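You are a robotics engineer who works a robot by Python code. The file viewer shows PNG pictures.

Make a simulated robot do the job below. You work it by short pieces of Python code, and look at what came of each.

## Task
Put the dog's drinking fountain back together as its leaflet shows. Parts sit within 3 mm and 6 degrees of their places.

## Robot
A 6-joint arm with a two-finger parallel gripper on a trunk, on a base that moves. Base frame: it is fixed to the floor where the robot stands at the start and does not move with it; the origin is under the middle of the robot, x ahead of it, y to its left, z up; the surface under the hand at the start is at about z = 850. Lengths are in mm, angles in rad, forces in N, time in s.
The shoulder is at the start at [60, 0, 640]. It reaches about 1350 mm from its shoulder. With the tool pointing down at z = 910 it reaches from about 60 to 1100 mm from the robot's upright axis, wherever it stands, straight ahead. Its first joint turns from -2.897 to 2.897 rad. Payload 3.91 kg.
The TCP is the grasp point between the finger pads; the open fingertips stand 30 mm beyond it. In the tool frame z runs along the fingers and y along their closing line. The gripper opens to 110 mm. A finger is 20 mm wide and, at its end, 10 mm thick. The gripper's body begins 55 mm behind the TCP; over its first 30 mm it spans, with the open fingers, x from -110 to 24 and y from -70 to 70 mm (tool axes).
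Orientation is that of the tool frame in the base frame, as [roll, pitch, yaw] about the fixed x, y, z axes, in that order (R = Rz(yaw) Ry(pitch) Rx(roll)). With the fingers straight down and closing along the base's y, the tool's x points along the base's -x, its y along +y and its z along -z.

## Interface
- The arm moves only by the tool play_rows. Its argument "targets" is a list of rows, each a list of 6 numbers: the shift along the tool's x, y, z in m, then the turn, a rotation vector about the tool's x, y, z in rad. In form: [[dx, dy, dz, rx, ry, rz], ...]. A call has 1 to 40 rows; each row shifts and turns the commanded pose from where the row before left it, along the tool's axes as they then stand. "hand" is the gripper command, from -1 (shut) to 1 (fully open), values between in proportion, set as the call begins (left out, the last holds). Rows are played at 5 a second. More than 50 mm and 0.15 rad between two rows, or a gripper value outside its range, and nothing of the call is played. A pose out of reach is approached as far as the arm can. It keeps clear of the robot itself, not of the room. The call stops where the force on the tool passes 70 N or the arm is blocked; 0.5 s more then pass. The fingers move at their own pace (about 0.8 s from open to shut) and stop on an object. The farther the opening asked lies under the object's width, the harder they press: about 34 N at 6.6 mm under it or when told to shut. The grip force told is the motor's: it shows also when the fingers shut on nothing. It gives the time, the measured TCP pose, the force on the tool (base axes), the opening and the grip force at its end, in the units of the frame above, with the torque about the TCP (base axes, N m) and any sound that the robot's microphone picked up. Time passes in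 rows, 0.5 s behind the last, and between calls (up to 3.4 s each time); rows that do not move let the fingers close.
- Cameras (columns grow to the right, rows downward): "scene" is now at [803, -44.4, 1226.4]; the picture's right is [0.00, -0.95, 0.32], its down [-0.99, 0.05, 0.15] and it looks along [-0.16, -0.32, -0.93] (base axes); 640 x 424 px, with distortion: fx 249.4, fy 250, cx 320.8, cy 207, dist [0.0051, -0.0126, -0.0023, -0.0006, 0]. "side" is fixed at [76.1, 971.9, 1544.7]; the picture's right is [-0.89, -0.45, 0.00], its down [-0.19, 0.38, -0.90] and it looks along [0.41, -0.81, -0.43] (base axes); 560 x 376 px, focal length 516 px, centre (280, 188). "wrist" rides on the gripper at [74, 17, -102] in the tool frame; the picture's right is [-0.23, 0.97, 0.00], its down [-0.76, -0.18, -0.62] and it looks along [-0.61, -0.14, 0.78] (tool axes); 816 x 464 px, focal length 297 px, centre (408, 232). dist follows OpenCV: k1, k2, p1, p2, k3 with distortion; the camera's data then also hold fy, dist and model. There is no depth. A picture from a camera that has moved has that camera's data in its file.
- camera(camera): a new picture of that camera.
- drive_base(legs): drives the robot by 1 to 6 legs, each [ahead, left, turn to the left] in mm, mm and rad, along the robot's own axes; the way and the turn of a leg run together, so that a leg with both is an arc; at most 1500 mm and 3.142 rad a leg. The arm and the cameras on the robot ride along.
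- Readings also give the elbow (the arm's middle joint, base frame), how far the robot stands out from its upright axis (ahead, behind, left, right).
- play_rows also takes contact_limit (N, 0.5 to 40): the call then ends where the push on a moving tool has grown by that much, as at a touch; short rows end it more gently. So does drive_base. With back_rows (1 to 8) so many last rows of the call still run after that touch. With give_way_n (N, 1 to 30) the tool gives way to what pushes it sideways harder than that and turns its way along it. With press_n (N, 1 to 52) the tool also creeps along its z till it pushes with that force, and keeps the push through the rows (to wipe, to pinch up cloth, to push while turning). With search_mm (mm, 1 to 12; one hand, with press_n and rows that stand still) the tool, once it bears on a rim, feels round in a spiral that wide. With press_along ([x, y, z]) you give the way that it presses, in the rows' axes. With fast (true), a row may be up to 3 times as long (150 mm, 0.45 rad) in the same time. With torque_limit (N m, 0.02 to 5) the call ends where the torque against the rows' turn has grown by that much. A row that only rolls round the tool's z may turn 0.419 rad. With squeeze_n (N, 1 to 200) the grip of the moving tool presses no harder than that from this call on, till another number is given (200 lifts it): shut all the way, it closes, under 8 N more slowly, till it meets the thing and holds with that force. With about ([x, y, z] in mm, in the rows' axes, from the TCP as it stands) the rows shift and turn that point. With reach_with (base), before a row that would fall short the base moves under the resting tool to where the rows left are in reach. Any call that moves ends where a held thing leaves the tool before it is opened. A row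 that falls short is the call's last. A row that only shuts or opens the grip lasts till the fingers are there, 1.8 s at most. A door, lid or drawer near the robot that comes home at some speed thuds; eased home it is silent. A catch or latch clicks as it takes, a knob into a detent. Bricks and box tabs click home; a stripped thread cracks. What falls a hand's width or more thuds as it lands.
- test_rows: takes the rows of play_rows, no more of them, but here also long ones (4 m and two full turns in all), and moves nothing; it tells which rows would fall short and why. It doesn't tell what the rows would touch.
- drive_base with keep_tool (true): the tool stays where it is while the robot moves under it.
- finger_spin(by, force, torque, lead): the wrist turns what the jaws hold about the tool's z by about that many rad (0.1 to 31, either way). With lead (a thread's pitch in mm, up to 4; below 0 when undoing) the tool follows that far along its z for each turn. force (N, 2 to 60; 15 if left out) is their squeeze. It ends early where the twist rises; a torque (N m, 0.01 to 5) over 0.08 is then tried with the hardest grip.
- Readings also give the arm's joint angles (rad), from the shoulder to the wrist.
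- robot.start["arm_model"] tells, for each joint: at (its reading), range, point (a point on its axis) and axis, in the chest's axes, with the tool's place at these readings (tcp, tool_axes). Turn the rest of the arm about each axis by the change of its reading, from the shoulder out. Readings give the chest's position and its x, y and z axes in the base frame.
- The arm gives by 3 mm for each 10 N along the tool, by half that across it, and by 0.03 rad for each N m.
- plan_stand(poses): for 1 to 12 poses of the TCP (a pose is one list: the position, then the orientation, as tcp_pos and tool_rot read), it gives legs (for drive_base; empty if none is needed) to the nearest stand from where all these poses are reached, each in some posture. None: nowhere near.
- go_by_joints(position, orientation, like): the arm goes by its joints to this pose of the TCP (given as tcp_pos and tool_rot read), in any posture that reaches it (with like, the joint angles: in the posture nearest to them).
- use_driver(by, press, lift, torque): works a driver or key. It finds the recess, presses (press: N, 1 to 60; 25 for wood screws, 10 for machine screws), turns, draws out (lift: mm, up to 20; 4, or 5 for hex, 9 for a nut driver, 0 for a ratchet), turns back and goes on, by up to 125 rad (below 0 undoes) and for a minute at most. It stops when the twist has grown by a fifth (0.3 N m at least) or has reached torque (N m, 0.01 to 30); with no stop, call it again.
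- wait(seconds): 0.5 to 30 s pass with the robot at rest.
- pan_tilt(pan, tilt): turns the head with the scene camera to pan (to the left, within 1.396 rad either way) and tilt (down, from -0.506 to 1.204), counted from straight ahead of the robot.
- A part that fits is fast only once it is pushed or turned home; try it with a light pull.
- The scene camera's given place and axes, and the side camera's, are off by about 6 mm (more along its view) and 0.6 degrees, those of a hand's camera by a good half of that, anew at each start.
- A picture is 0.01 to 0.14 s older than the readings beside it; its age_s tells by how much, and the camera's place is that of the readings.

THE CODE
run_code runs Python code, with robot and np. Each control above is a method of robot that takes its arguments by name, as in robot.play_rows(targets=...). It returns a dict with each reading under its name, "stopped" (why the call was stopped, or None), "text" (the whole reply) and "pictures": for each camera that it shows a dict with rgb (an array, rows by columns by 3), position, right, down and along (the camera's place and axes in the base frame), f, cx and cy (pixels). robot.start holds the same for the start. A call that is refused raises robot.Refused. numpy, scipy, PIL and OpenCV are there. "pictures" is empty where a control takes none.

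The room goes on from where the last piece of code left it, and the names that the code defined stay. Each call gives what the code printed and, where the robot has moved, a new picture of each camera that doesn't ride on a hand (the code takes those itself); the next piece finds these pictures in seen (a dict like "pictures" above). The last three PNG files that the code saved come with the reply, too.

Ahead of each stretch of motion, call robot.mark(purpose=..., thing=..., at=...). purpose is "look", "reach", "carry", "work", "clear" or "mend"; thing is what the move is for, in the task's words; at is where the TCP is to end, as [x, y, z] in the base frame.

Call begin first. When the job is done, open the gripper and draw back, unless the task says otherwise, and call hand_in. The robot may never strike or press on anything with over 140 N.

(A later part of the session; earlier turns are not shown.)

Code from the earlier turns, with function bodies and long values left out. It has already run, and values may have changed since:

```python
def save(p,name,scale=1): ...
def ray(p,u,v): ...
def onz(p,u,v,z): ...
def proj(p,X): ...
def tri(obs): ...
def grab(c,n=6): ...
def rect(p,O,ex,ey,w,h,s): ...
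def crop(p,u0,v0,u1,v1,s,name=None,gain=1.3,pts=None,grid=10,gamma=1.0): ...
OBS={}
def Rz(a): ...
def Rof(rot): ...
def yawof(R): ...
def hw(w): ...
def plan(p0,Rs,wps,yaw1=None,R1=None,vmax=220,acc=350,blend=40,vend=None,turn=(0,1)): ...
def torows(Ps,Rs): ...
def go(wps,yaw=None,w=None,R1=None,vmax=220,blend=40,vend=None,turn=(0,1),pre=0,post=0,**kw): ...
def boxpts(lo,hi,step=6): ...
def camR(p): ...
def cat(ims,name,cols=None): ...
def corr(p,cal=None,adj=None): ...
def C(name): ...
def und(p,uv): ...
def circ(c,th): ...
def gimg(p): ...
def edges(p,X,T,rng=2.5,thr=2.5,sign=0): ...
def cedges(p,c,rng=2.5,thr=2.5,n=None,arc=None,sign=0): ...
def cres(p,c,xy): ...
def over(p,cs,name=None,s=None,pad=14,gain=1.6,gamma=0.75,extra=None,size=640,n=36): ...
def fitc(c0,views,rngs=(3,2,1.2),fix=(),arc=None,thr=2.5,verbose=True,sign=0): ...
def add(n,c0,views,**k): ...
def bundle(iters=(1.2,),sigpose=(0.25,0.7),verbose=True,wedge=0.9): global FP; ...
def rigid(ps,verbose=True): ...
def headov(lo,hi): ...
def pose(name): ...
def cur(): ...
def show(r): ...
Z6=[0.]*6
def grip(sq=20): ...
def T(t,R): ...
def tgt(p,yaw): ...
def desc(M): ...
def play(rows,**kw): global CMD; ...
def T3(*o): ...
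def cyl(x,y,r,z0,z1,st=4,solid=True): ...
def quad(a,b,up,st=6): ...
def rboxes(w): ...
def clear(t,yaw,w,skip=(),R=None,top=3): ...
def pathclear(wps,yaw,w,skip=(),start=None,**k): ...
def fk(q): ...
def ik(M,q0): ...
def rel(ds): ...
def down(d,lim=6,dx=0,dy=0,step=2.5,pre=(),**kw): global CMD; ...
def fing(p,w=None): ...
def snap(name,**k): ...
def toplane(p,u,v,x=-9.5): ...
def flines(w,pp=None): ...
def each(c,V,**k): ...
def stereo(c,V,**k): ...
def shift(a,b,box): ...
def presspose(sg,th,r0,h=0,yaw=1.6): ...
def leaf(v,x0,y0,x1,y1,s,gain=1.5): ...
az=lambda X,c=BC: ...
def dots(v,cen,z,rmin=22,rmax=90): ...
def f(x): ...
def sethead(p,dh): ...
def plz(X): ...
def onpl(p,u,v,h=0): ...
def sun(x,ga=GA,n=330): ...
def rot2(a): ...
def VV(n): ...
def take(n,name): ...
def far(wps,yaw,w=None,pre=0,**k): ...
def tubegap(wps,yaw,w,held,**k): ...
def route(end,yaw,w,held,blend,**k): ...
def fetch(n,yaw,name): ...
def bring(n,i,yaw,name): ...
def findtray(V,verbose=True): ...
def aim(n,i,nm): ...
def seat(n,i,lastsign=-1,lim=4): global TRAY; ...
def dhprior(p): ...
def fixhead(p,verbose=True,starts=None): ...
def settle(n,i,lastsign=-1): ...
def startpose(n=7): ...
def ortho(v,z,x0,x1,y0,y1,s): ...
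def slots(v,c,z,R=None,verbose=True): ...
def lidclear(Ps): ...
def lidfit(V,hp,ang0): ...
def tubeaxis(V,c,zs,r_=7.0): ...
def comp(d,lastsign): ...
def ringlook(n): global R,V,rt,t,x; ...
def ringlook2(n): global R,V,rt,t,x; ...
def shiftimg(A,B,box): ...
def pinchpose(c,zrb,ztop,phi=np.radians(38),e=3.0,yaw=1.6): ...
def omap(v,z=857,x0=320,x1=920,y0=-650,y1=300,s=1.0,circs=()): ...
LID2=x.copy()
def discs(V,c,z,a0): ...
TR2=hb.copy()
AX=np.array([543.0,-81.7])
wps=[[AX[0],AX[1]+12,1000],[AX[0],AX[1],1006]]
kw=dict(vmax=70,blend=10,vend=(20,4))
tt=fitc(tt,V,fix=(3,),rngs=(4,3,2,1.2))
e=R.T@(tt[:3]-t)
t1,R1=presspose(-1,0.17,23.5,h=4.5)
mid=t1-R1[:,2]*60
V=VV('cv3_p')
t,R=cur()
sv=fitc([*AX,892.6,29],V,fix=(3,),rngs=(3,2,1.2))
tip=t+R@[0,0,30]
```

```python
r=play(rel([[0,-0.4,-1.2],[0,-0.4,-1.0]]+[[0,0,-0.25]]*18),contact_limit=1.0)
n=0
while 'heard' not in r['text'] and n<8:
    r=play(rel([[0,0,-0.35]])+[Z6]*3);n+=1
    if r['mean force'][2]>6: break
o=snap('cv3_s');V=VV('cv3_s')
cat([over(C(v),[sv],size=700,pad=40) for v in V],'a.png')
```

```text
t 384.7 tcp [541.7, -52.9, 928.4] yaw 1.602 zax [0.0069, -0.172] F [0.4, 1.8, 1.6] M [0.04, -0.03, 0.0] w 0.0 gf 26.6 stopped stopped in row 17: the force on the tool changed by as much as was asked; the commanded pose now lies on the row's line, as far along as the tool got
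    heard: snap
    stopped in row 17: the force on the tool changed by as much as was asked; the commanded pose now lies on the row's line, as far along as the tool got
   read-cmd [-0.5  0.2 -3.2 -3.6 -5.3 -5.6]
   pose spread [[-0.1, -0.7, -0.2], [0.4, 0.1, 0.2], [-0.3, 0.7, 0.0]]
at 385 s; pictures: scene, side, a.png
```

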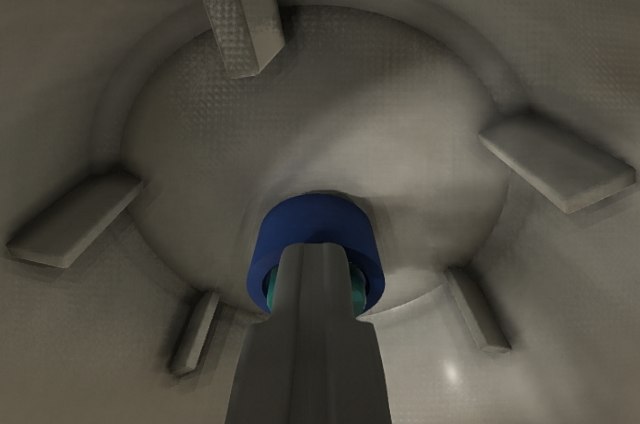

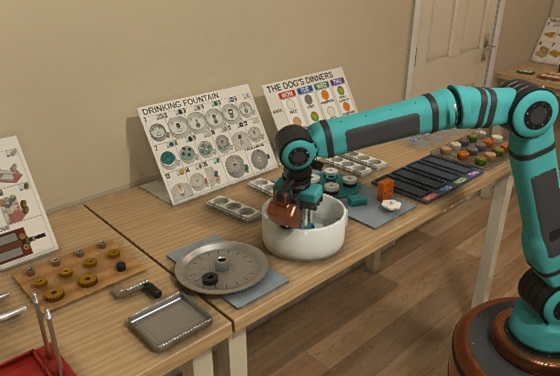

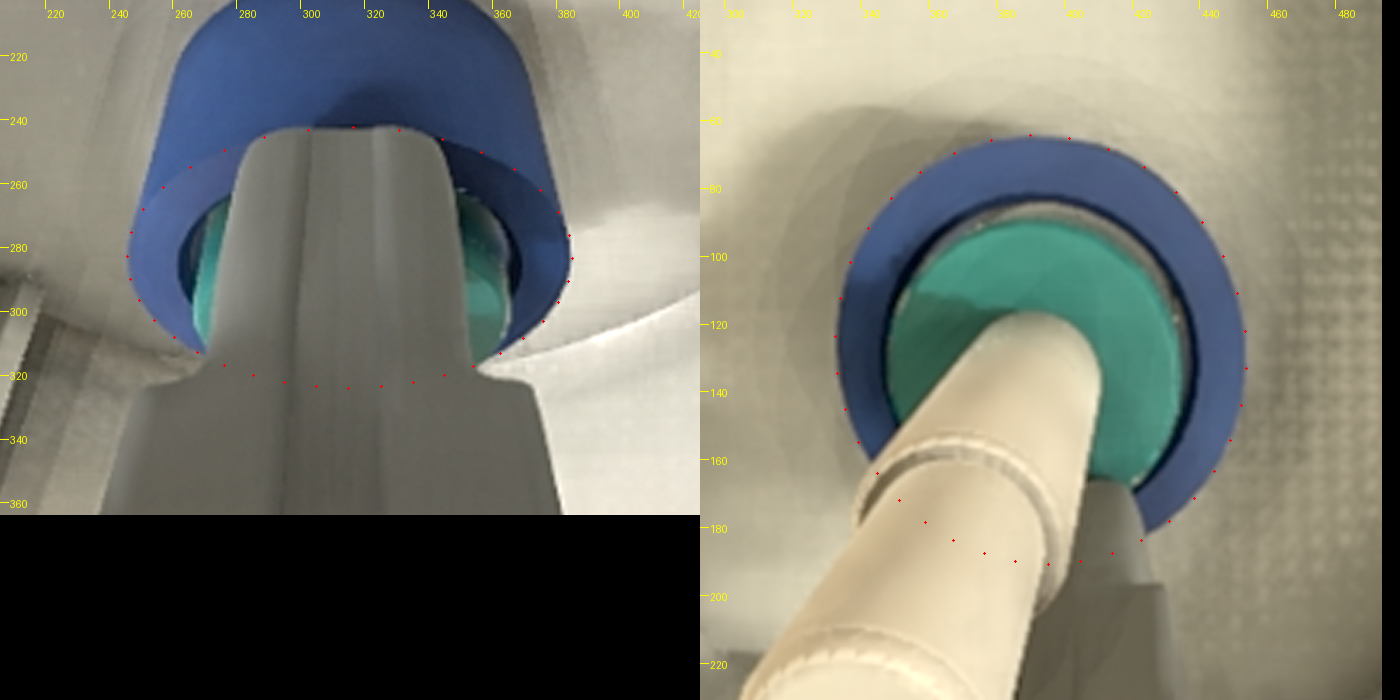

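```python
robot.mark(purpose='mend',thing='tray with discs',at=[600.5,-416,903])
t,R=cur();up=t-R[:,2]*135
wps=[up,[TR2[0]-5,TR2[1]+40,1060],[TR2[0],TR2[1],1000],[TR2[0],TR2[1],904]];kw=dict(blend=[18,90,30],vmax=200,vend=(25,8),turn=(0.25,0.75))
p0,Rs=cur();Ps,Rr=plan(p0,Rs,wps,1.19,**kw);print(np.round(Ps))
pathclear(wps,1.19,46,**kw)
```

```text
[[ 542.  -52.  929.]
 [ 542.  -51.  938.]
 [ 542.  -47.  960.]
 [ 541.  -40.  996.]
 [ 541.  -33. 1035.]
 [ 544.  -50. 1062.]
 [ 551.  -90. 1061.]
 [ 557. -129. 1061.]
 [ 563. -169. 1061.]
 [ 569. -208. 1061.]
 [ 575. -248. 1061.]
 [ 582. -287. 1060.]
 [ 588. -327. 1058.]
 [ 594. -365. 1051.]
 [ 598. -397. 1028.]
 [ 600. -414.  992.]
 [ 600. -416.  956.]
 [ 600. -416.  929.]
 [ 600. -416.  914.]
 [ 600. -416.  908.]
 [ 600. -416.  904.]]
path clearance [((9.2, 'tubeasm', 'body'), 0), ((10.0, 'tubeasm', 'body'), 0), ((16.4, 'tubeasm', 'body'), 1)] rows 20
at 385 s; pictures: none, as the robot has not moved
```

```python
r=go(wps,yaw=1.19,w=46,**kw)
o=snap('tr3_g0');V=VV('tr3_g0');t,R=cur()
hb=fitc([*TR2[:2],887.7,16.1],V,fix=(3,),arc=0,rngs=(4,3,2,1.2));e=R.T@(hb[:3]-t);print('hub in tool',e,'zax',R[:2,2])
cat([over(C(v),[hb],size=700,pad=80) for v in V],'a.png')
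```

```text
t 389.3 tcp [602.9, -417.4, 901.7] yaw 1.195 zax [0.0041, 0.0059] F [0.4, -0.3, 0.0] M [0.02, 0.01, -0.01] w 45.7 gf 0.1 stopped None
   read-cmd [-0.3 -1.  -3.2  0.6 -0.4 -1.6]
   rows 20 miss [ 2.43 -1.33 -2.3 ]
   pose spread [[0.9, -1.3, -0.5], [0.0, -0.8, 0.1], [-0.9, 2.1, 0.4]]
[ 600.28 -415.73  887.85   16.1 ] [(67, 0.24), (62, 0.12)]
hub in tool [ 0.36  1.72 14.39] zax [0.   0.01]
at 389 s; pictures: scene, side, a.png
```

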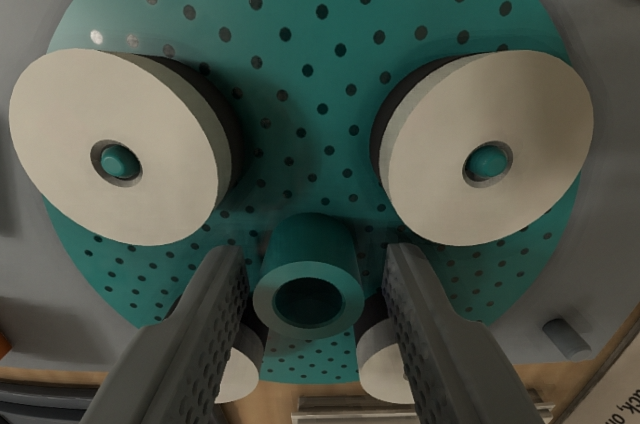

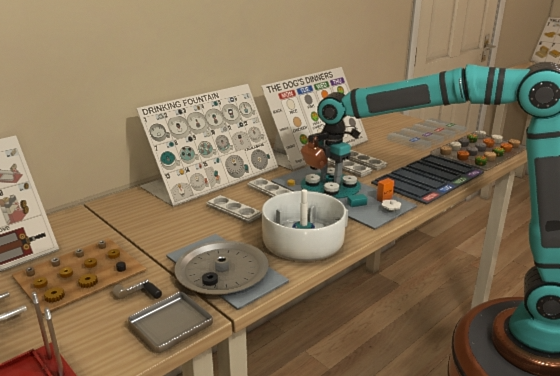

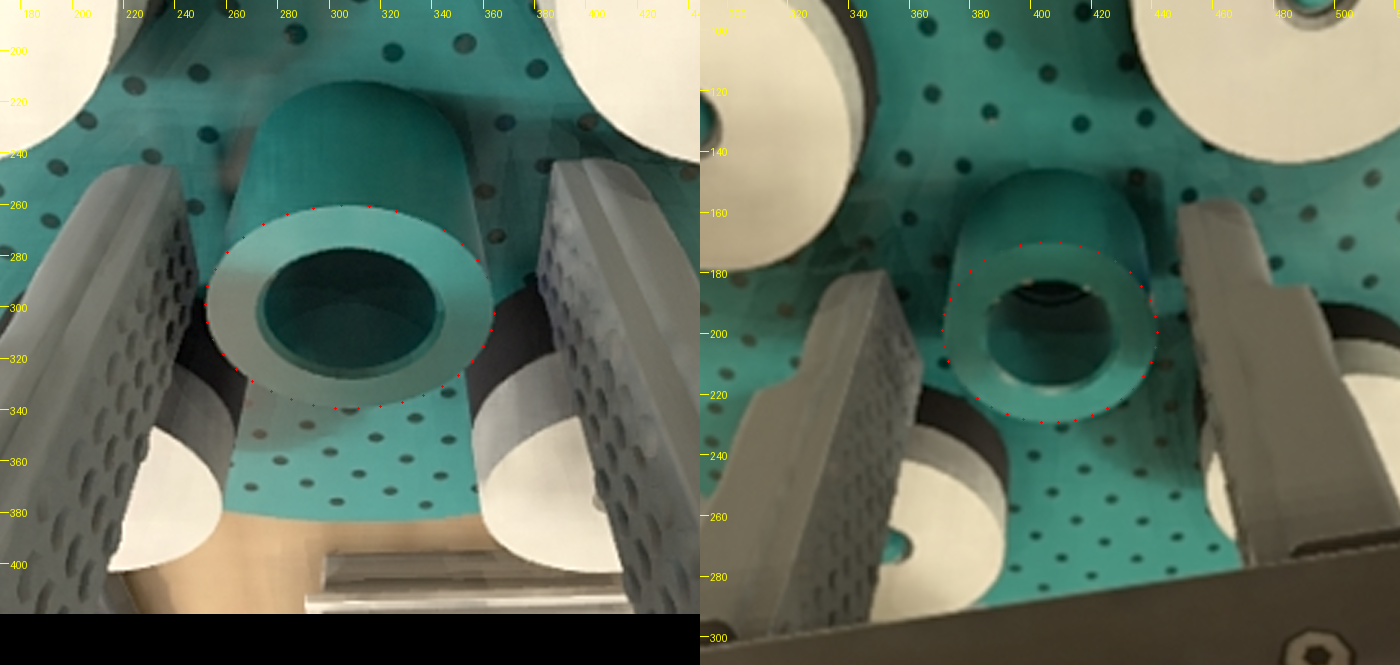

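```python
r=grip(22);t,R=cur()
robot.mark(purpose='mend',thing='tray with discs',at=[543,-81.7,949])
wps=[[t[0],t[1],1050],[AX[0],AX[1],1064],[AX[0],AX[1],1049]]
r=go(wps,yaw=1.235,blend=[90,8],vmax=190,vend=(20,10))
o=snap('tr3_p',cams=('scene','wrist','side'));V=VV('tr3_p');t,R=cur();print(t)
hb=fitc([*(t+R@[0.36,0,14.4]),16.1],V,fix=(3,),arc=0,rngs=(3,2,1.2));e=R.T@(hb[:3]-t);print('hub in tool',e)
def traytilt(V,hb,a0=24.5):
    P=[]
    for k in range(4):
        a=np.radians(a0+90*k);q=[hb[0]+57.8*np.cos(a),hb[1]+57.8*np.sin(a),hb[2]-3.3,22.2]
        P.append(fitc(q,V,fix=(3,),rngs=(4,3,2,1.2),verbose=False))
    P=np.array(P);print('discs az',np.round([az(p,hb) for p in P],1),'dz',np.round(P[:,2]-hb[2],2));return P
P=traytilt(V,hb)
print('tray edge',fitc([*hb[:2],hb[2]-27.5,94.5],V,fix=(3,),rngs=(3,2,1.2),verbose=False)-hb)
cat([over(C(v),[hb,*P],size=700,pad=10) for v in V],'a.png')
```

```text
t 390.2 tcp [603.4, -417.4, 901.3] yaw 1.195 zax [0.0022, 0.0067] F [0.5, -0.1, 0.5] M [-0.01, -0.02, 0.0] w 30.0 gf 20.0 stopped None
    mean force: [0.07, -0.42, -0.08]
   read-cmd [ 0.2 -1.  -3.6 -1.3  0.4 -1.6]
t 394.3 tcp [543.0, -80.4, 1049.9] yaw 1.228 zax [0.0043, -0.0047] F [-0.1, 1.0, -1.8] M [-0.02, -0.02, 0.02] w 30.0 gf 19.4 stopped None
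   read-cmd [ 1.   0.4 -2.5  3.  -4.4 -9. ]
   rows 18 miss [0.  1.3 0.9]
   pose spread [[0.0, -0.7, 0.1], [0.0, -0.1, 0.3], [-0.0, 0.7, -0.4]]
[ 542.98  -79.72 1049.85]
[ 543.09  -79.41 1036.32   16.1 ] [(60, 0.17), (55, 0.25)]
hub in tool [-0.38  0.07 13.53]
discs az [  23.8  114.8 -154.6  -64.6] dz [-3.35 -4.32 -3.14 -2.32]
tray edge [  0.5   -0.39 -26.99  78.4 ]
at 394 s; pictures: scene, side, a.png
```

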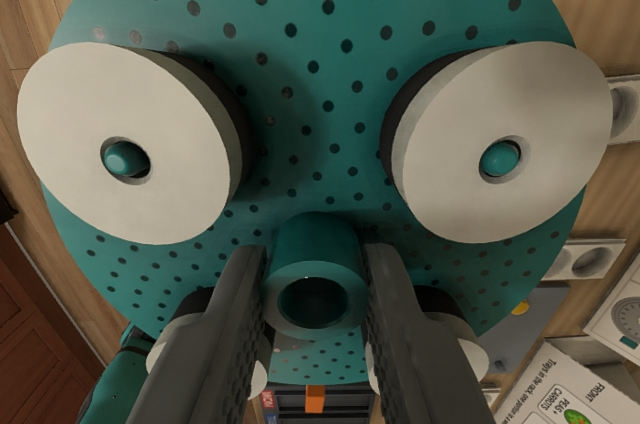

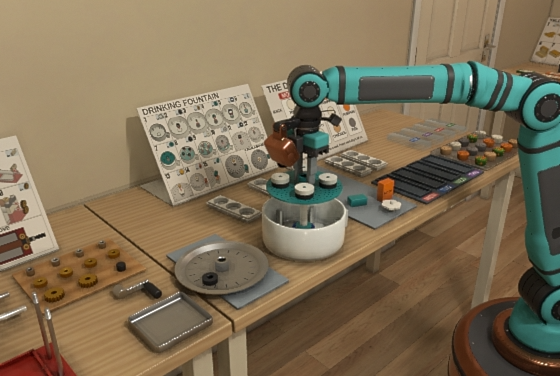

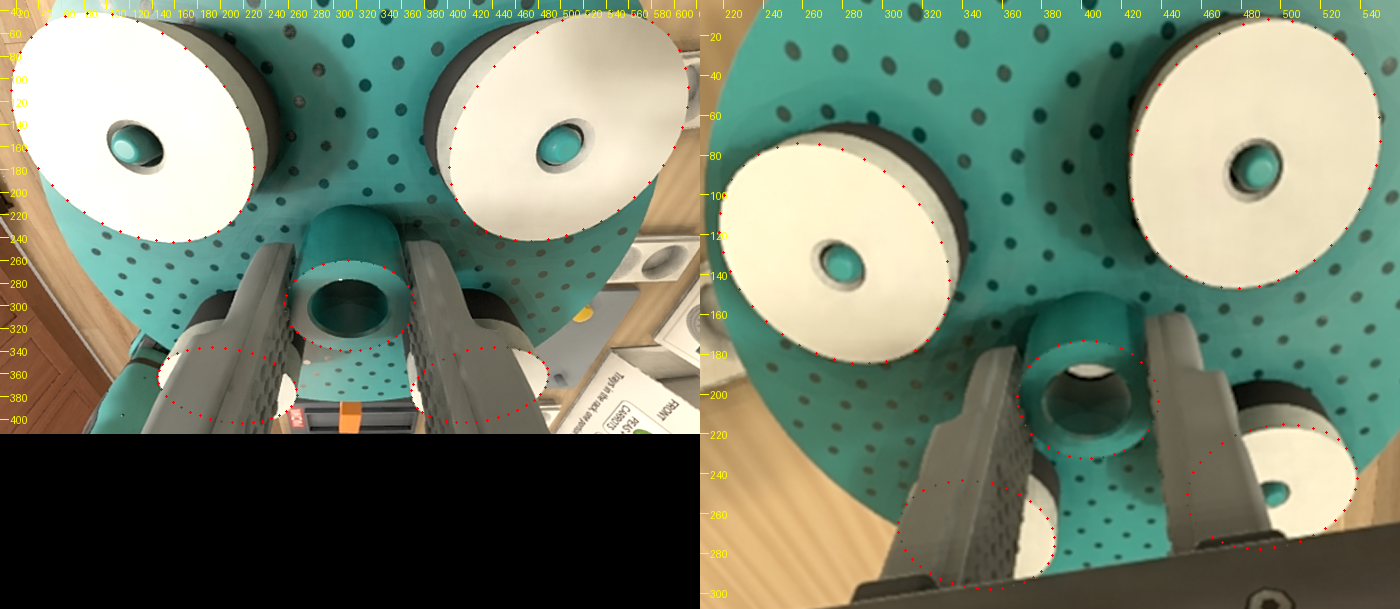

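```python
def tiltof(P,c):
    A=np.c_[P[:,:2]-c[:2],np.ones(4)];return np.linalg.lstsq(A,P[:,2],rcond=None)[0][:2]
h0=fitc([*TR2[:2],887.8,16.1],VV('tr3_g0'),fix=(3,),arc=0,verbose=False);P0=traytilt(VV('tr3_g0'),h0,22.6)
h1=fitc([542.8,-81.2,934.3,16.1],VV('tr2_g0'),fix=(3,),arc=0,verbose=False);P1=traytilt(VV('tr2_g0'),h1,22.9)
g0,g1,g=tiltof(P0,h0),tiltof(P1,h1),tiltof(P,hb);print(np.round([g0,g1,g],4).tolist())
print('tube top seen',[fitc([*AX,995.6,6.1],VV(n),fix=(3,),verbose=False).round(2).tolist() for n in ('pt0','pt1','lid_p2')])
```

```text
discs az [  22.4  113.9 -158.2  -68.1] dz [-3.34 -3.54 -3.13 -2.99]
discs az [  22.7  113.9 -157.4  -67.4] dz [-3.46 -3.55 -3.08 -3.07]
[[0.0001, -0.0051], [-0.0015, -0.0051], [0.0055, -0.0164]]
tube top seen [[542.39, -81.61, 995.38, 6.1], [543.63, -81.04, 995.17, 6.1], [543.53, -82.24, 995.55, 6.1]]
at 394 s; pictures: none, as the robot has not moved
```

```python
t,R=cur();wv=R.T@np.array([0.0113,0.0062,0])
rows=rel([[0,-0.5,-1.5]]*4+[[0,0,-3]]*2+[[0,0,-4.1]]*7)
for i in range(4): rows[i][3:]=list(map(float,wv/4))
r=play(rows,contact_limit=2)
def traylook(n,ztube=995.5):
    global V,t,R,hb,tt,P
    o=snap(n);V=VV(n);t,R=cur()
    hb=fitc([*(t+R@[-0.38,0.07,13.5]),16.1],V,fix=(3,),arc=0,rngs=(2,1.2));print('hub in tool',R.T@(hb[:3]-t))
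    P=traytilt(V,hb);print('tilt',tiltof(P,hb)-[-0.0007,-0.0051])
traylook('tr3_p2')
tt=fitc([*AX,995.5,6.1],V,fix=(3,),rngs=(3,2,1.2),arc=-0.3);print('tube-hub',tt[:3]-hb[:3])
cat([over(C(v),[hb,tt],size=700,pad=10) for v in V],'a.png')
```

```text
t 397.3 tcp [541.2, -81.8, 1009.0] yaw 1.229 zax [-0.0033, 0.0044] F [-0.6, -1.1, -1.7] M [-0.01, -0.02, 0.03] w 30.0 gf 20.3 stopped None
   read-cmd [-0.5  0.4 -2.7  1.7 -6.5 -8. ]
   pose spread [[-0.5, -0.4, -0.2], [1.0, -0.7, -0.2], [-0.5, 1.1, 0.4]]
[541.7  -80.96 995.64  16.1 ] [(64, 0.29), (57, 0.23)]
hub in tool [-0.37  0.07 13.54]
discs az [  23.8  114.8 -154.7  -64.6] dz [-3.84 -3.45 -2.81 -3.09]
tilt [-0.01 -0.  ]
[542.56 -81.02 995.81   6.1 ] [(52, 0.14), (34, 0.29)]
tube-hub [ 0.86 -0.06  0.16]
at 397 s; pictures: scene, side, a.png
```

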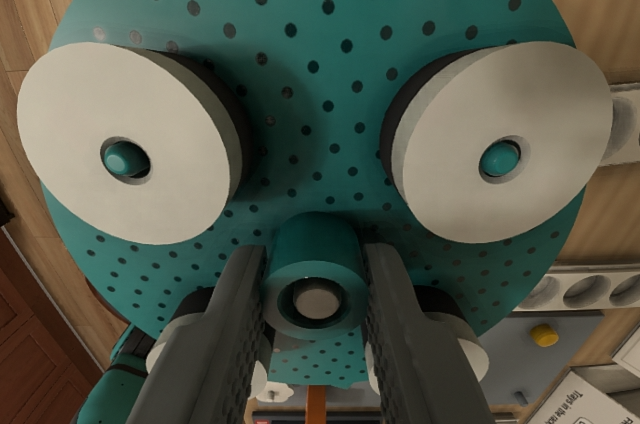

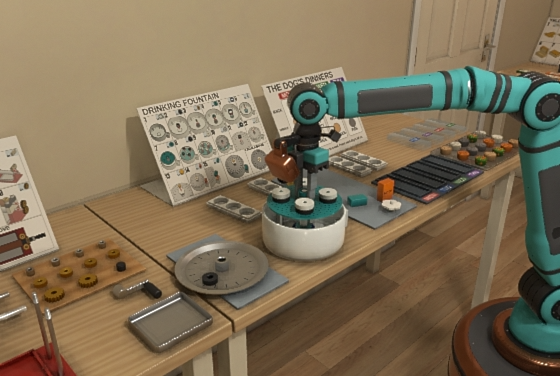

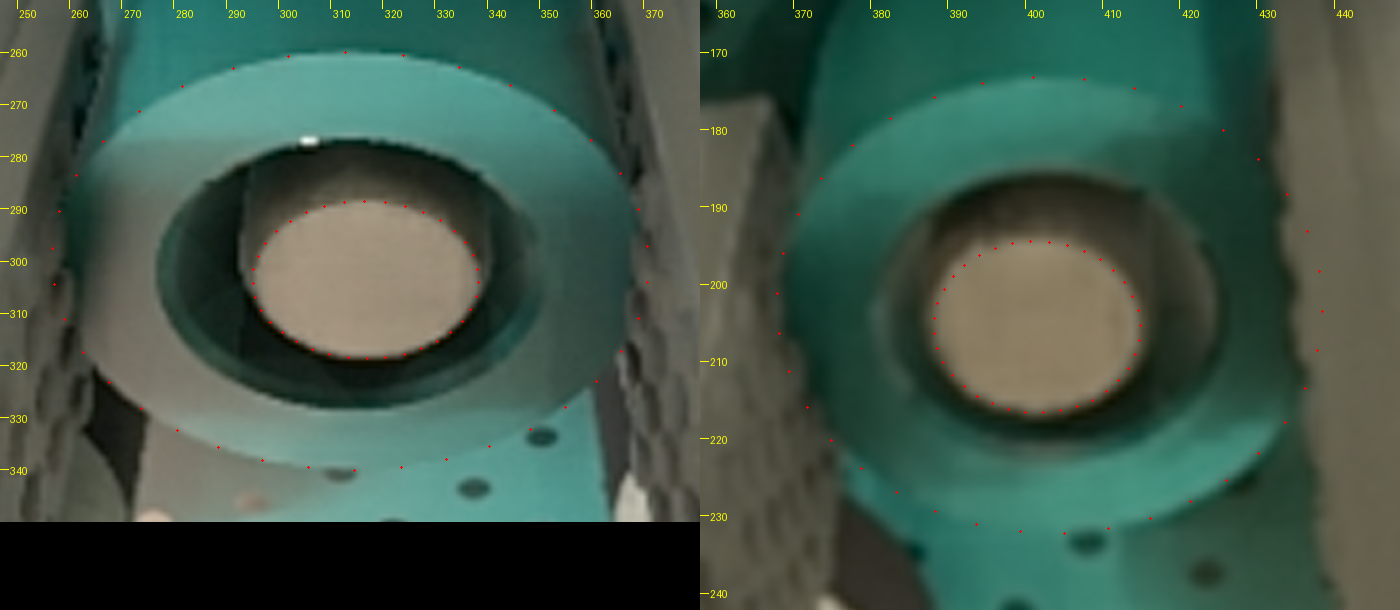

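```python
r=play(rel([[0.3,0,-0.3]]*3),contact_limit=2)
traylook('tr3_p3')
tt=fitc(tt,V,fix=(3,),rngs=(3,2,1.2),arc=-0.3);d=tt[:3]-hb[:3];print('tube-hub',d)
```

```text
t 398.2 tcp [542.7, -82.4, 1006.9] yaw 1.229 zax [-0.0033, 0.0044] F [0.5, -0.8, -1.6] M [-0.02, -0.03, 0.01] w 30.0 gf 19.9 stopped None
   read-cmd [ 0.1 -0.2 -3.9  1.7 -6.5 -8. ]
   pose spread [[0.1, -0.3, -0.5], [0.8, 0.1, 0.6], [-0.9, 0.1, -0.1]]
[542.59 -81.71 993.83  16.1 ] [(62, 0.26), (57, 0.22)]
hub in tool [-0.37  0.1  13.56]
discs az [  23.8  114.7 -154.7  -64.6] dz [-3.76 -3.51 -2.87 -3.03]
tilt [-0. -0.]
[543.02 -81.72 994.85   6.1 ] [(49, 0.13), (32, 0.38)]
tube-hub [ 0.43 -0.01  1.02]
at 398 s; pictures: scene, side
```

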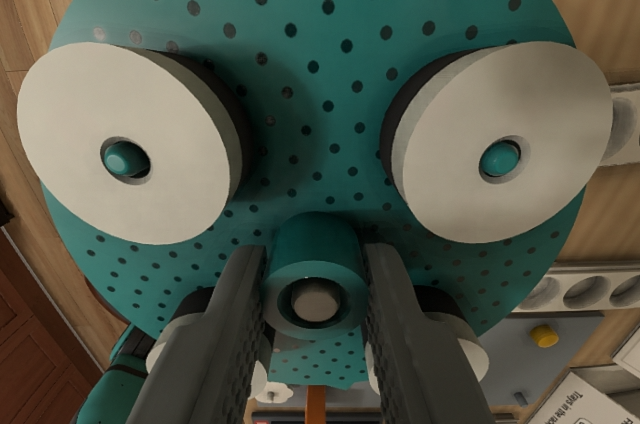

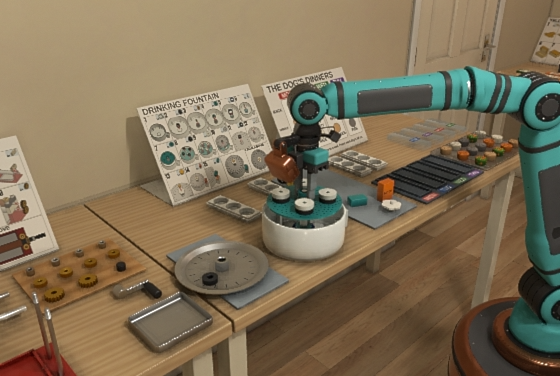

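```python
r=play(rel([[0.3,0,-0.4],[0.25,0,-0.6],[0,0,-1.5],[0,0,-2.5]]+[[0.04,0,-3.75]]*4),contact_limit=2)
traylook('tr3_p4')
tt=fitc([*hb[:2],995.5,6.1],V,fix=(3,),rngs=(3,2,1.2),arc=-0.3);d=tt[:3]-hb[:3];print('tube-hub',d)
tubeaxis(V,hb,np.linspace(hb[2]+6,hb[2]+16,10))
cat([over(C(v),[hb,tt],size=700,pad=10) for v in V],'a.png')
```

```text
t 400.2 tcp [545.5, -81.3, 987.5] yaw 1.227 zax [-0.0061, 0.0054] F [-0.1, -0.8, -1.6] M [-0.01, 0.01, 0.01] w 30.0 gf 19.9 stopped None
   read-cmd [  2.2   0.7  -3.3  -1.1  -5.5 -10. ]
   pose spread [[0.7, 0.1, -0.2], [-0.2, -0.2, -0.1], [-0.6, 0.1, 0.3]]
[544.82 -80.94 974.23  16.1 ] [(50, 0.2), (47, 0.26)]
hub in tool [-0.39  0.   13.45]
discs az [  23.8  114.8 -154.7  -64.7] dz [-3.95 -3.47 -2.86 -3.24]
tilt [-0.01 -0.  ]
[544.04 -81.   995.44   6.1 ] [(58, 0.46), (33, 0.29)]
tube-hub [-0.78 -0.06 21.21]
tr3_p4_sc n [ 0.93 -0.37] edges [-0.28 -0.53] centre [544.45 -80.79]
tr3_p4_wr n [-0.83  0.56] edges [0.66 0.26] centre [544.44 -80.68]
at 400 s; pictures: scene, side, a.png
```

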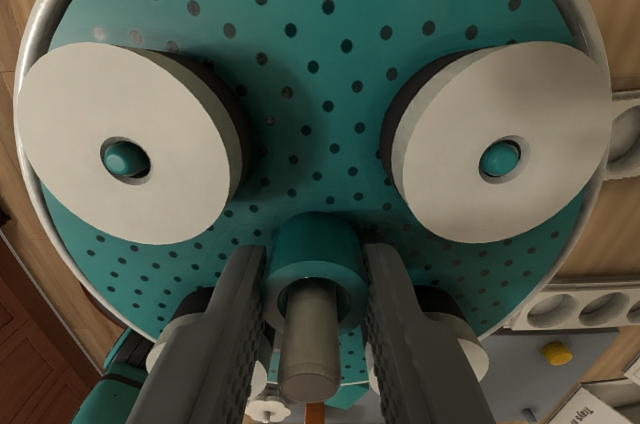

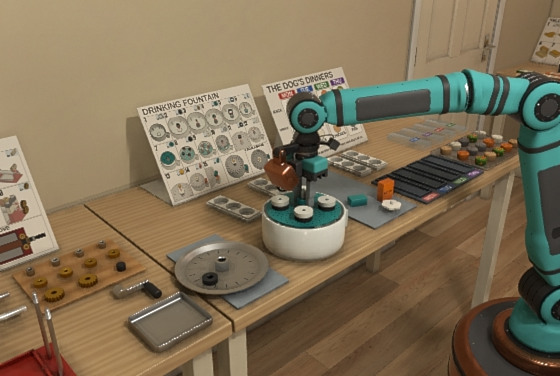

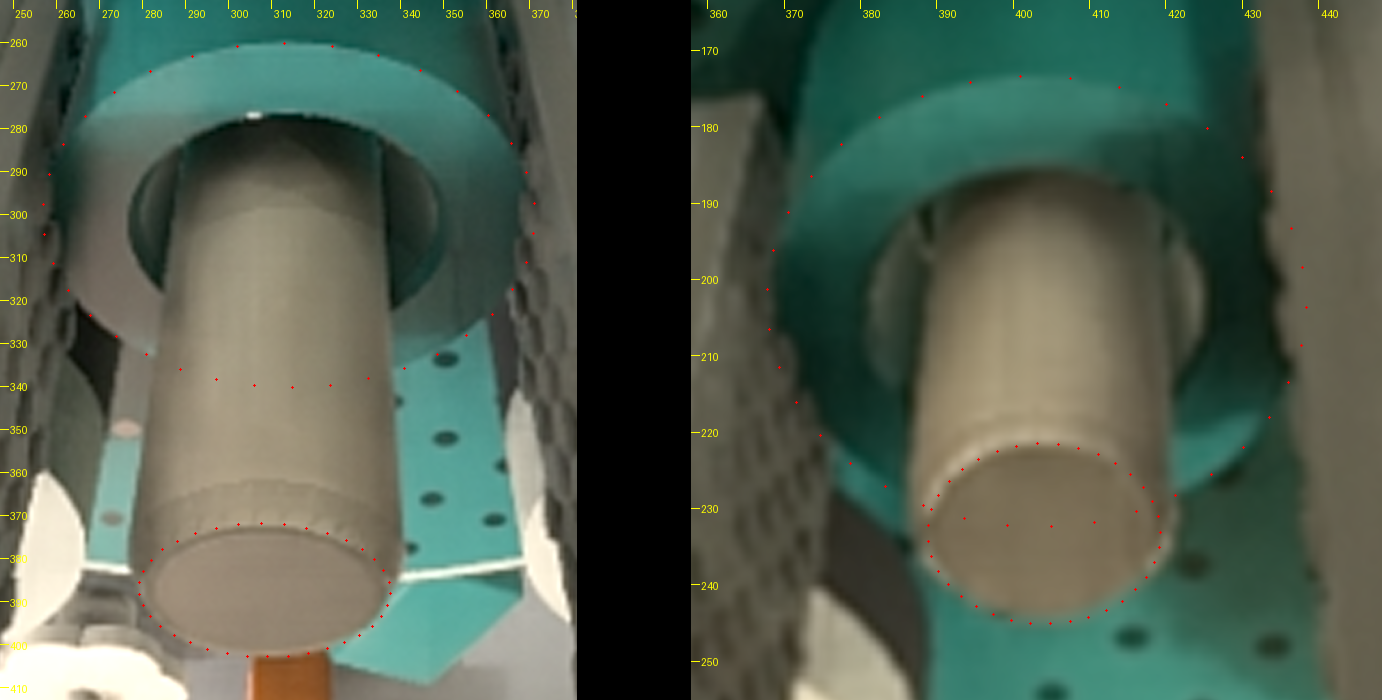

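```python
r=play(rel([[-0.15,0,-1.0],[-0.15,0,-1.5],[-0.1,0,-2.5]]+[[0,0,-3.75]]*4),contact_limit=2)
traylook('tr3_p5')
tubeaxis(V,hb,np.linspace(hb[2]+2,962,8),9.0);tubeaxis(V,hb,np.linspace(968,982,8))
sh=fitc([*hb[:2],962.2,9.0],V,fix=(3,),rngs=(2,1.2),arc=0.2);print('shoulder-hub',sh[:3]-hb[:3])
cat([over(C(v),[hb,sh],size=700,pad=20) for v in V],'a.png')
```

```text
t 402.0 tcp [543.7, -82.0, 968.8] yaw 1.229 zax [-0.0043, 0.0047] F [-1.1, -0.3, -1.7] M [0.03, 0.01, -0.02] w 30.0 gf 19.5 stopped None
   read-cmd [ 0.8 -0.1 -2.   0.7 -6.2 -8. ]
   pose spread [[0.5, 0.1, -0.1], [0.2, -0.0, -0.4], [-0.6, -0.1, 0.5]]
[543.25 -81.7  955.46  16.1 ] [(46, 0.28), (46, 0.32)]
hub in tool [-0.38  0.06 13.47]
discs az [  23.8  114.8 -154.6  -64.5] dz [-3.86 -3.52 -2.89 -3.2 ]
tilt [-0.01 -0.  ]
tr3_p5_sc n [ 0.93 -0.37] edges [0.1  0.01] centre [543.3  -81.72]
tr3_p5_wr n [-0.83  0.56] edges [ 0.33 -0.23] centre [543.2  -81.66]
tr3_p5_sc n [ 0.93 -0.37] edges [-0.05  0.07] centre [543.26 -81.7 ]
tr3_p5_wr n [-0.83  0.56] edges [ 0.08 -0.14] centre [543.27 -81.71]
[543.5  -81.35 962.53   9.  ] [(4, 0.09), (2, 0.01)]
shoulder-hub [0.25 0.35 7.07]
at 402 s; pictures: scene, side, a.png
```

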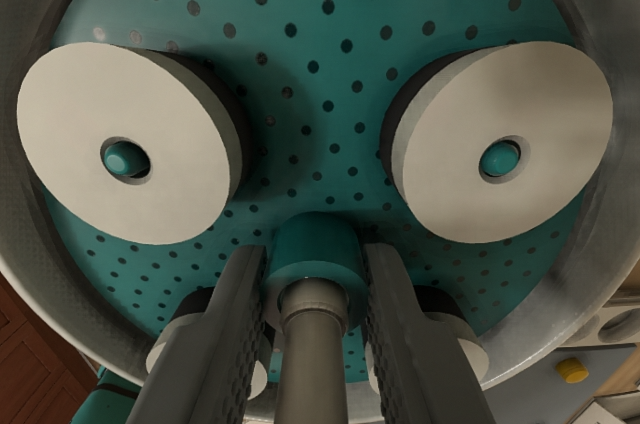

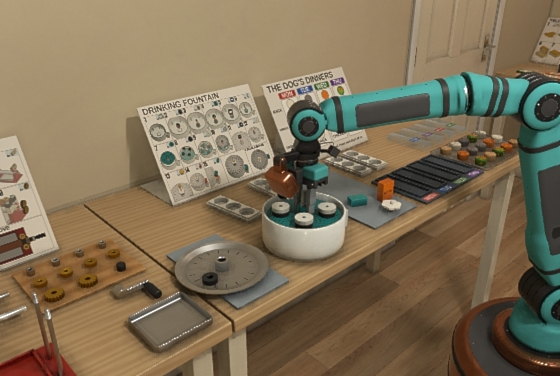

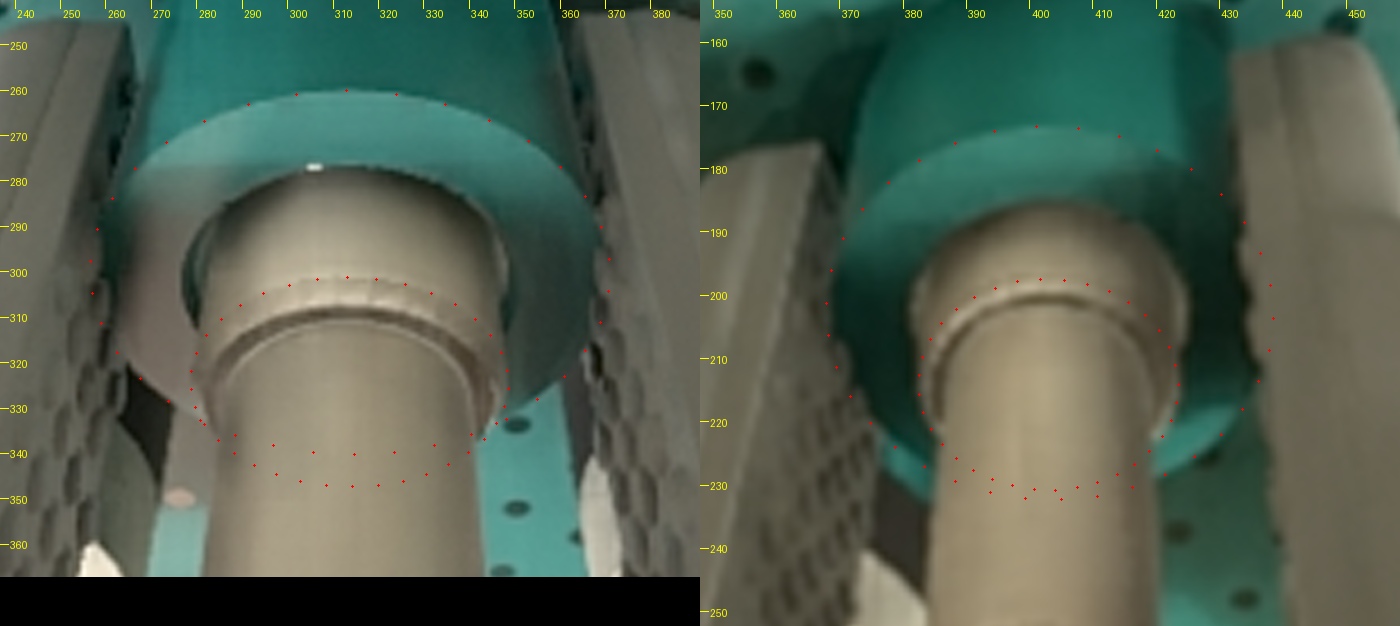

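```python
r=play(rel([[0,0.03,-2.5]]+[[0,0.03,-3.75]]*4+[[0,0,-1.5]]+[[0,0,-0.7]]*6),contact_limit=1.8)
traylook('tr3_p6')
tubeaxis(V,hb,np.linspace(hb[2]+3,hb[2]+22,10),9.0)
cat([over(C(v),[hb],size=700,pad=20) for v in V],'a.png')
```

```text
t 404.7 tcp [542.8, -81.3, 947.3] yaw 1.229 zax [0.0002, 0.0084] F [-0.6, 0.7, -1.8] M [0.06, -0.03, 0.03] w 30.0 gf 19.7 stopped stopped in row 11: the force on the tool changed by as much as was asked; the commanded pose now lies on the row's line, as far along as the tool got
    stopped in row 11: the force on the tool changed by as much as was asked; the commanded pose now lies on the row's line, as far along as the tool got
   read-cmd [-0.1  0.3 -0.3  5.2 -2.5 -8. ]
   pose spread [[0.4, -0.3, -0.2], [0.7, -0.5, 0.4], [-1.1, 0.8, -0.2]]
[542.44 -80.5  934.04  16.1 ] [(46, 0.31), (49, 0.26)]
hub in tool [-0.36  0.09 13.45]
discs az [  23.8  114.8 -154.6  -64.5] dz [-3.56 -3.59 -3.11 -3.2 ]
tilt [-0.  0.]
tr3_p6_sc n [ 0.93 -0.37] edges [0.37 0.02] centre [542.62 -80.58]
tr3_p6_wr n [-0.82  0.57] edges [-0.5  -0.89] centre [543.01 -80.9 ]
at 405 s; pictures: scene, side, a.png
```

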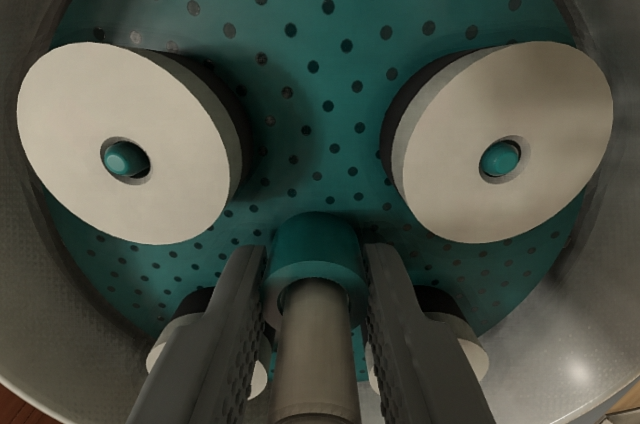

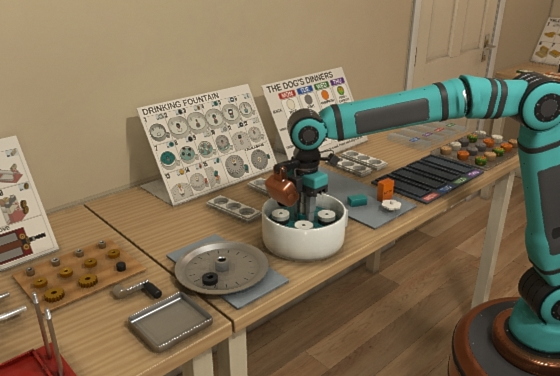

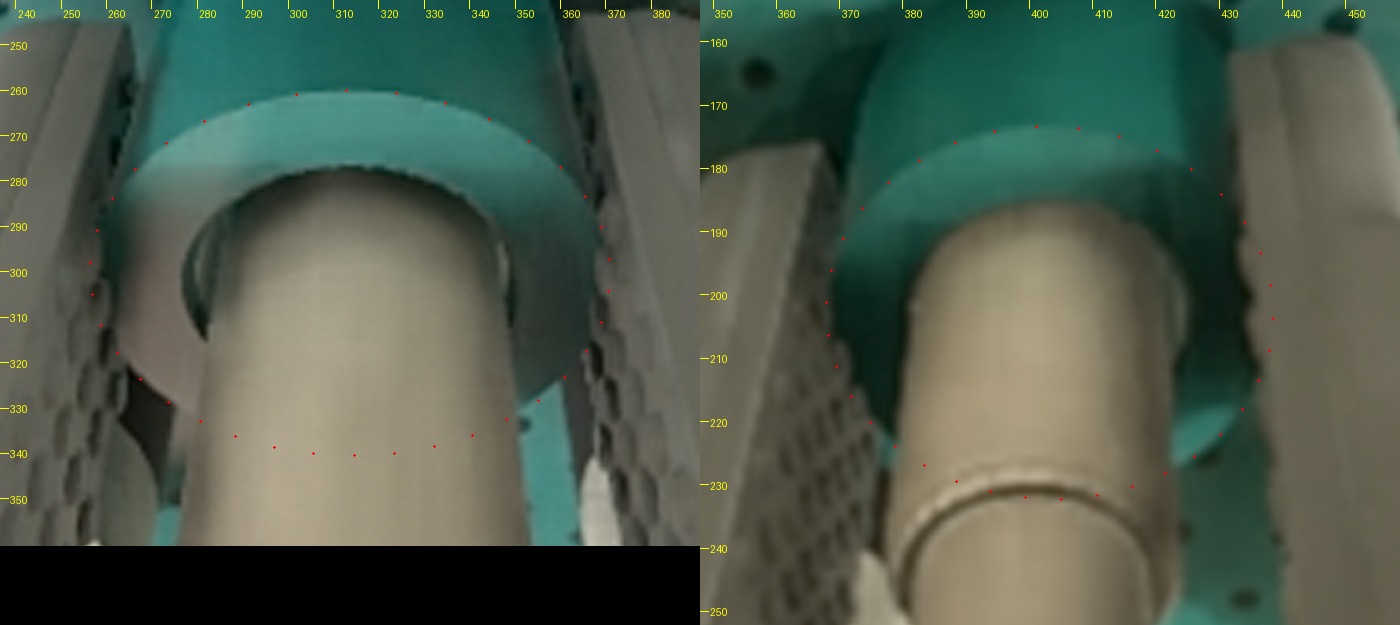

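```python
robot.mark(purpose='mend',thing='lid',at=[655,130,897])
t,R=cur();wps=[[t[0],t[1],1060],[LID2[0],LID2[1],1030],[LID2[0],LID2[1],898]];kw=dict(blend=[16,70],vmax=200,vend=(25,8),turn=(0.3,0.8))
r=go(wps,yaw=1.6,w=46,pre=3,**kw)
o=snap('lid3_g0',cams=('scene','wrist','side'));V=VV('lid3_g0');t,R=cur()
x,P=lidfit(V,np.r_[LID2[:3],16],0);x,P=lidfit(V,np.r_[x[:3],16],0);e=R.T@(x[:3]-t);print('hub in tool',e,'zax',np.round(R[:2,2],4).tolist())
for v in V: slots(v,x[:2],x[2]-23.85)
```

```text
t 409.2 tcp [655.3, 128.5, 898.2] yaw 1.602 zax [-0.0037, 0.0029] F [0.4, -0.8, -0.4] M [0.0, -0.02, 0.0] w 46.0 gf 0.0 stopped None
   read-cmd [ 1.7 -2.1 -0.4  0.6 -1.6 -6.6]
   rows 19 miss [ 0.27 -1.57  0.2 ]
   pose spread [[0.4, -0.3, 0.7], [0.4, -0.3, -0.2], [-0.8, 0.6, -0.5]]
lid [654.15 130.37 885.48] tilt deg [-0.   -0.08] n 551 med 0.22066683656357416
lid [654.15 130.37 885.48] tilt deg [-0.   -0.08] n 551 med 0.22044919140794467
hub in tool [-1.53  0.66 12.01] zax [-0.0047, 0.0017]
lid3_g0_sc [ 10.   30.   50.   70.  110.7 130.1 150.  170.1 190.  250.2 270.2 290.2 350. ] mod20 10.02
lid3_g0_wr [ 10.   50.3  70.  110.1 150.  170.1 190.  210.1 230.1 250.2 270.2 290.2 310.1 330.1 350.1] mod20 10.12
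at 409 s; pictures: scene, side
```

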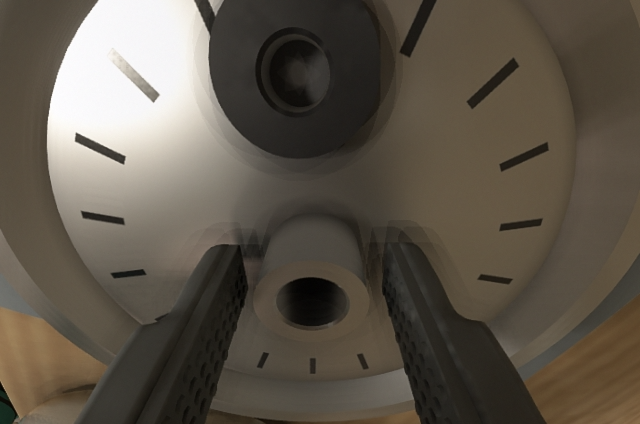

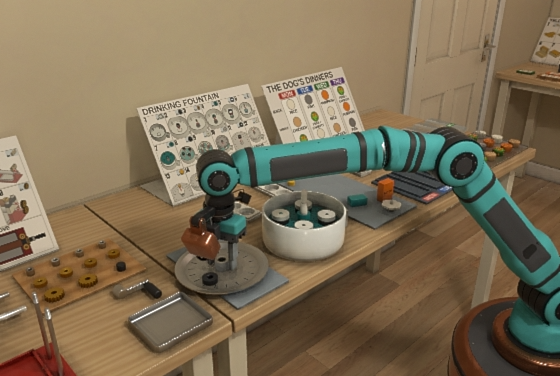

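```python
r=grip(30);t,R=cur()
robot.mark(purpose='mend',thing='lid',at=[543.1,-83.1,974])
wps=[[t[0],t[1],1058],[543.1,-83.0,1060],[543.1,-83.0,1045]];kw=dict(blend=[40,8],vmax=170,vend=(20,10))
p0,Rs=cur();Ps,Rr=plan(p0,Rs,wps,1.6,**kw);print(robot.test_rows(targets=torows(Ps,Rr))['text'])
r=go(wps,yaw=1.6,**kw)
def lidlook(n,e0=(-1.5,0,12)):
    global V,t,R,x,P
    o=snap(n);V=VV(n);t,R=cur()
    x,P=lidfit(V,np.r_[t+R@np.array(e0),16],0);x,P=lidfit(V,np.r_[x[:3],16],0);print('hub in tool',R.T@(x[:3]-t),'tilt mrad',x[3:]*1000)
lidlook('lid3_p')
for v in V: slots(v,x[:2],x[2]-23.85)
```

```text
t 409.9 tcp [655.4, 128.3, 898.4] yaw 1.602 zax [-0.0057, 0.0018] F [-0.4, -0.5, 0.6] M [0.1, 0.01, 0.03] w 31.4 gf 30.7 stopped None
    mean force: [0.01, -0.13, 0.32]
   read-cmd [ 1.8 -2.3 -0.2 -1.4 -2.7 -6.6]
every row is in reach
t 413.7 tcp [542.7, -80.8, 1044.7] yaw 1.604 zax [0.0006, -0.001] F [-0.9, -0.3, -2.5] M [0.0, 0.02, 0.02] w 31.4 gf 30.7 stopped None
   read-cmd [ 0.2  1.1  0.3 -0.7 -3.7 -3. ]
   rows 17 miss [-0.4  2.2 -0.3]
   pose spread [[-0.2, 0.1, 0.8], [0.8, -0.4, 0.3], [-0.6, 0.4, -1.1]]
lid [ 542.77  -79.28 1031.82] tilt deg [-0.1  -0.42] n 541 med 0.23709300573383243
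lid [ 542.77  -79.28 1031.82] tilt deg [-0.1  -0.42] n 541 med 0.23745518995287093
hub in tool [-1.62  0.13 12.08] tilt mrad [-1.82 -7.33]
lid3_p_sc [  9.8  29.8  50.   70.  110.8 130.  149.8 169.9 189.9 210.1 250.6 270.4 290.2 330.1 349.8] mod20 9.97
lid3_p_wr [ 10.2  70.  130.4 150.4 170.5 190.3 210.4 230.4 250.4 270.4 290.5 310.4 330.4 350.4] mod20 10.41
at 414 s; pictures: scene, side
```

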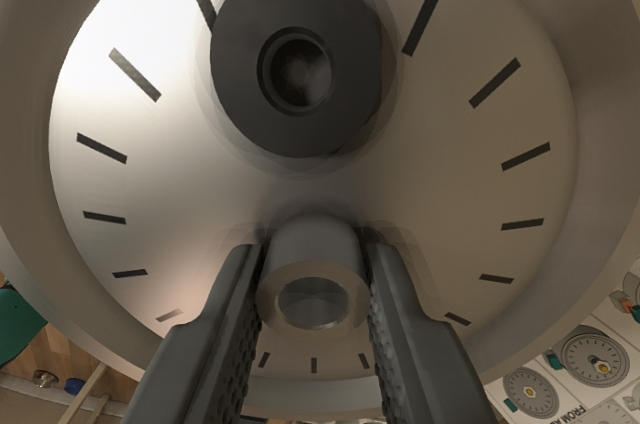

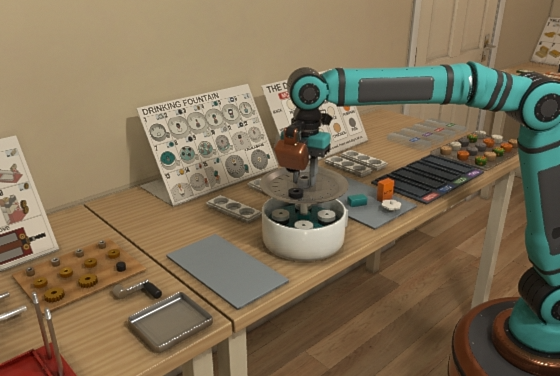

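```python
wv=R.T@np.array([0.0015,0.006,0])
rows=rel([[0.08,-0.55,-1.4]]*4+[[0,0,-3]]*2+[[0,0,-4.0]]*6)
for i in range(4): rows[i][3:]=list(map(float,wv/4))
r=play(rows,contact_limit=2)
lidlook('lid3_p2',(-1.6,0.1,12.1))
hb=fitc([*x[:3],16],V,fix=(3,),arc=-0.2,rngs=(2,1.2))
tt=fitc([*AX,995.5,6.1],V,fix=(3,),rngs=(3,2,1.2),arc=-0.3);print('tube-hub',tt[:3]-hb[:3],tt[:3]-x[:3])
cat([over(C(v),[hb,tt],size=700,pad=10) for v in V],'a.png')
```

```text
t 416.6 tcp [542.6, -83.9, 1008.2] yaw 1.603 zax [-0.0096, -0.0013] F [0.0, 0.1, -2.2] M [0.01, 0.03, 0.02] w 31.4 gf 30.1 stopped None
   read-cmd [-0.1  0.  -0.6 -4.9 -5.5 -4. ]
   pose spread [[0.0, -0.3, -0.8], [0.5, -0.3, 0.2], [-0.5, 0.6, 0.6]]
lid [542.31 -82.   996.87] tilt deg [-0.13  0.14] n 555 med 0.2264443514621618
lid [542.31 -82.   996.87] tilt deg [-0.13  0.14] n 555 med 0.22647525665569146
hub in tool [-1.63  0.13 12.08] tilt mrad [-2.29  2.38]
[542.36 -82.   996.88  16.  ] [(42, 0.15), (52, 0.24)]
[542.78 -81.42 995.61   6.1 ] [(52, 0.16), (33, 0.26)]
tube-hub [ 0.42  0.59 -1.27] [ 0.48  0.58 -1.26]
at 417 s; pictures: scene, side, a.png
```

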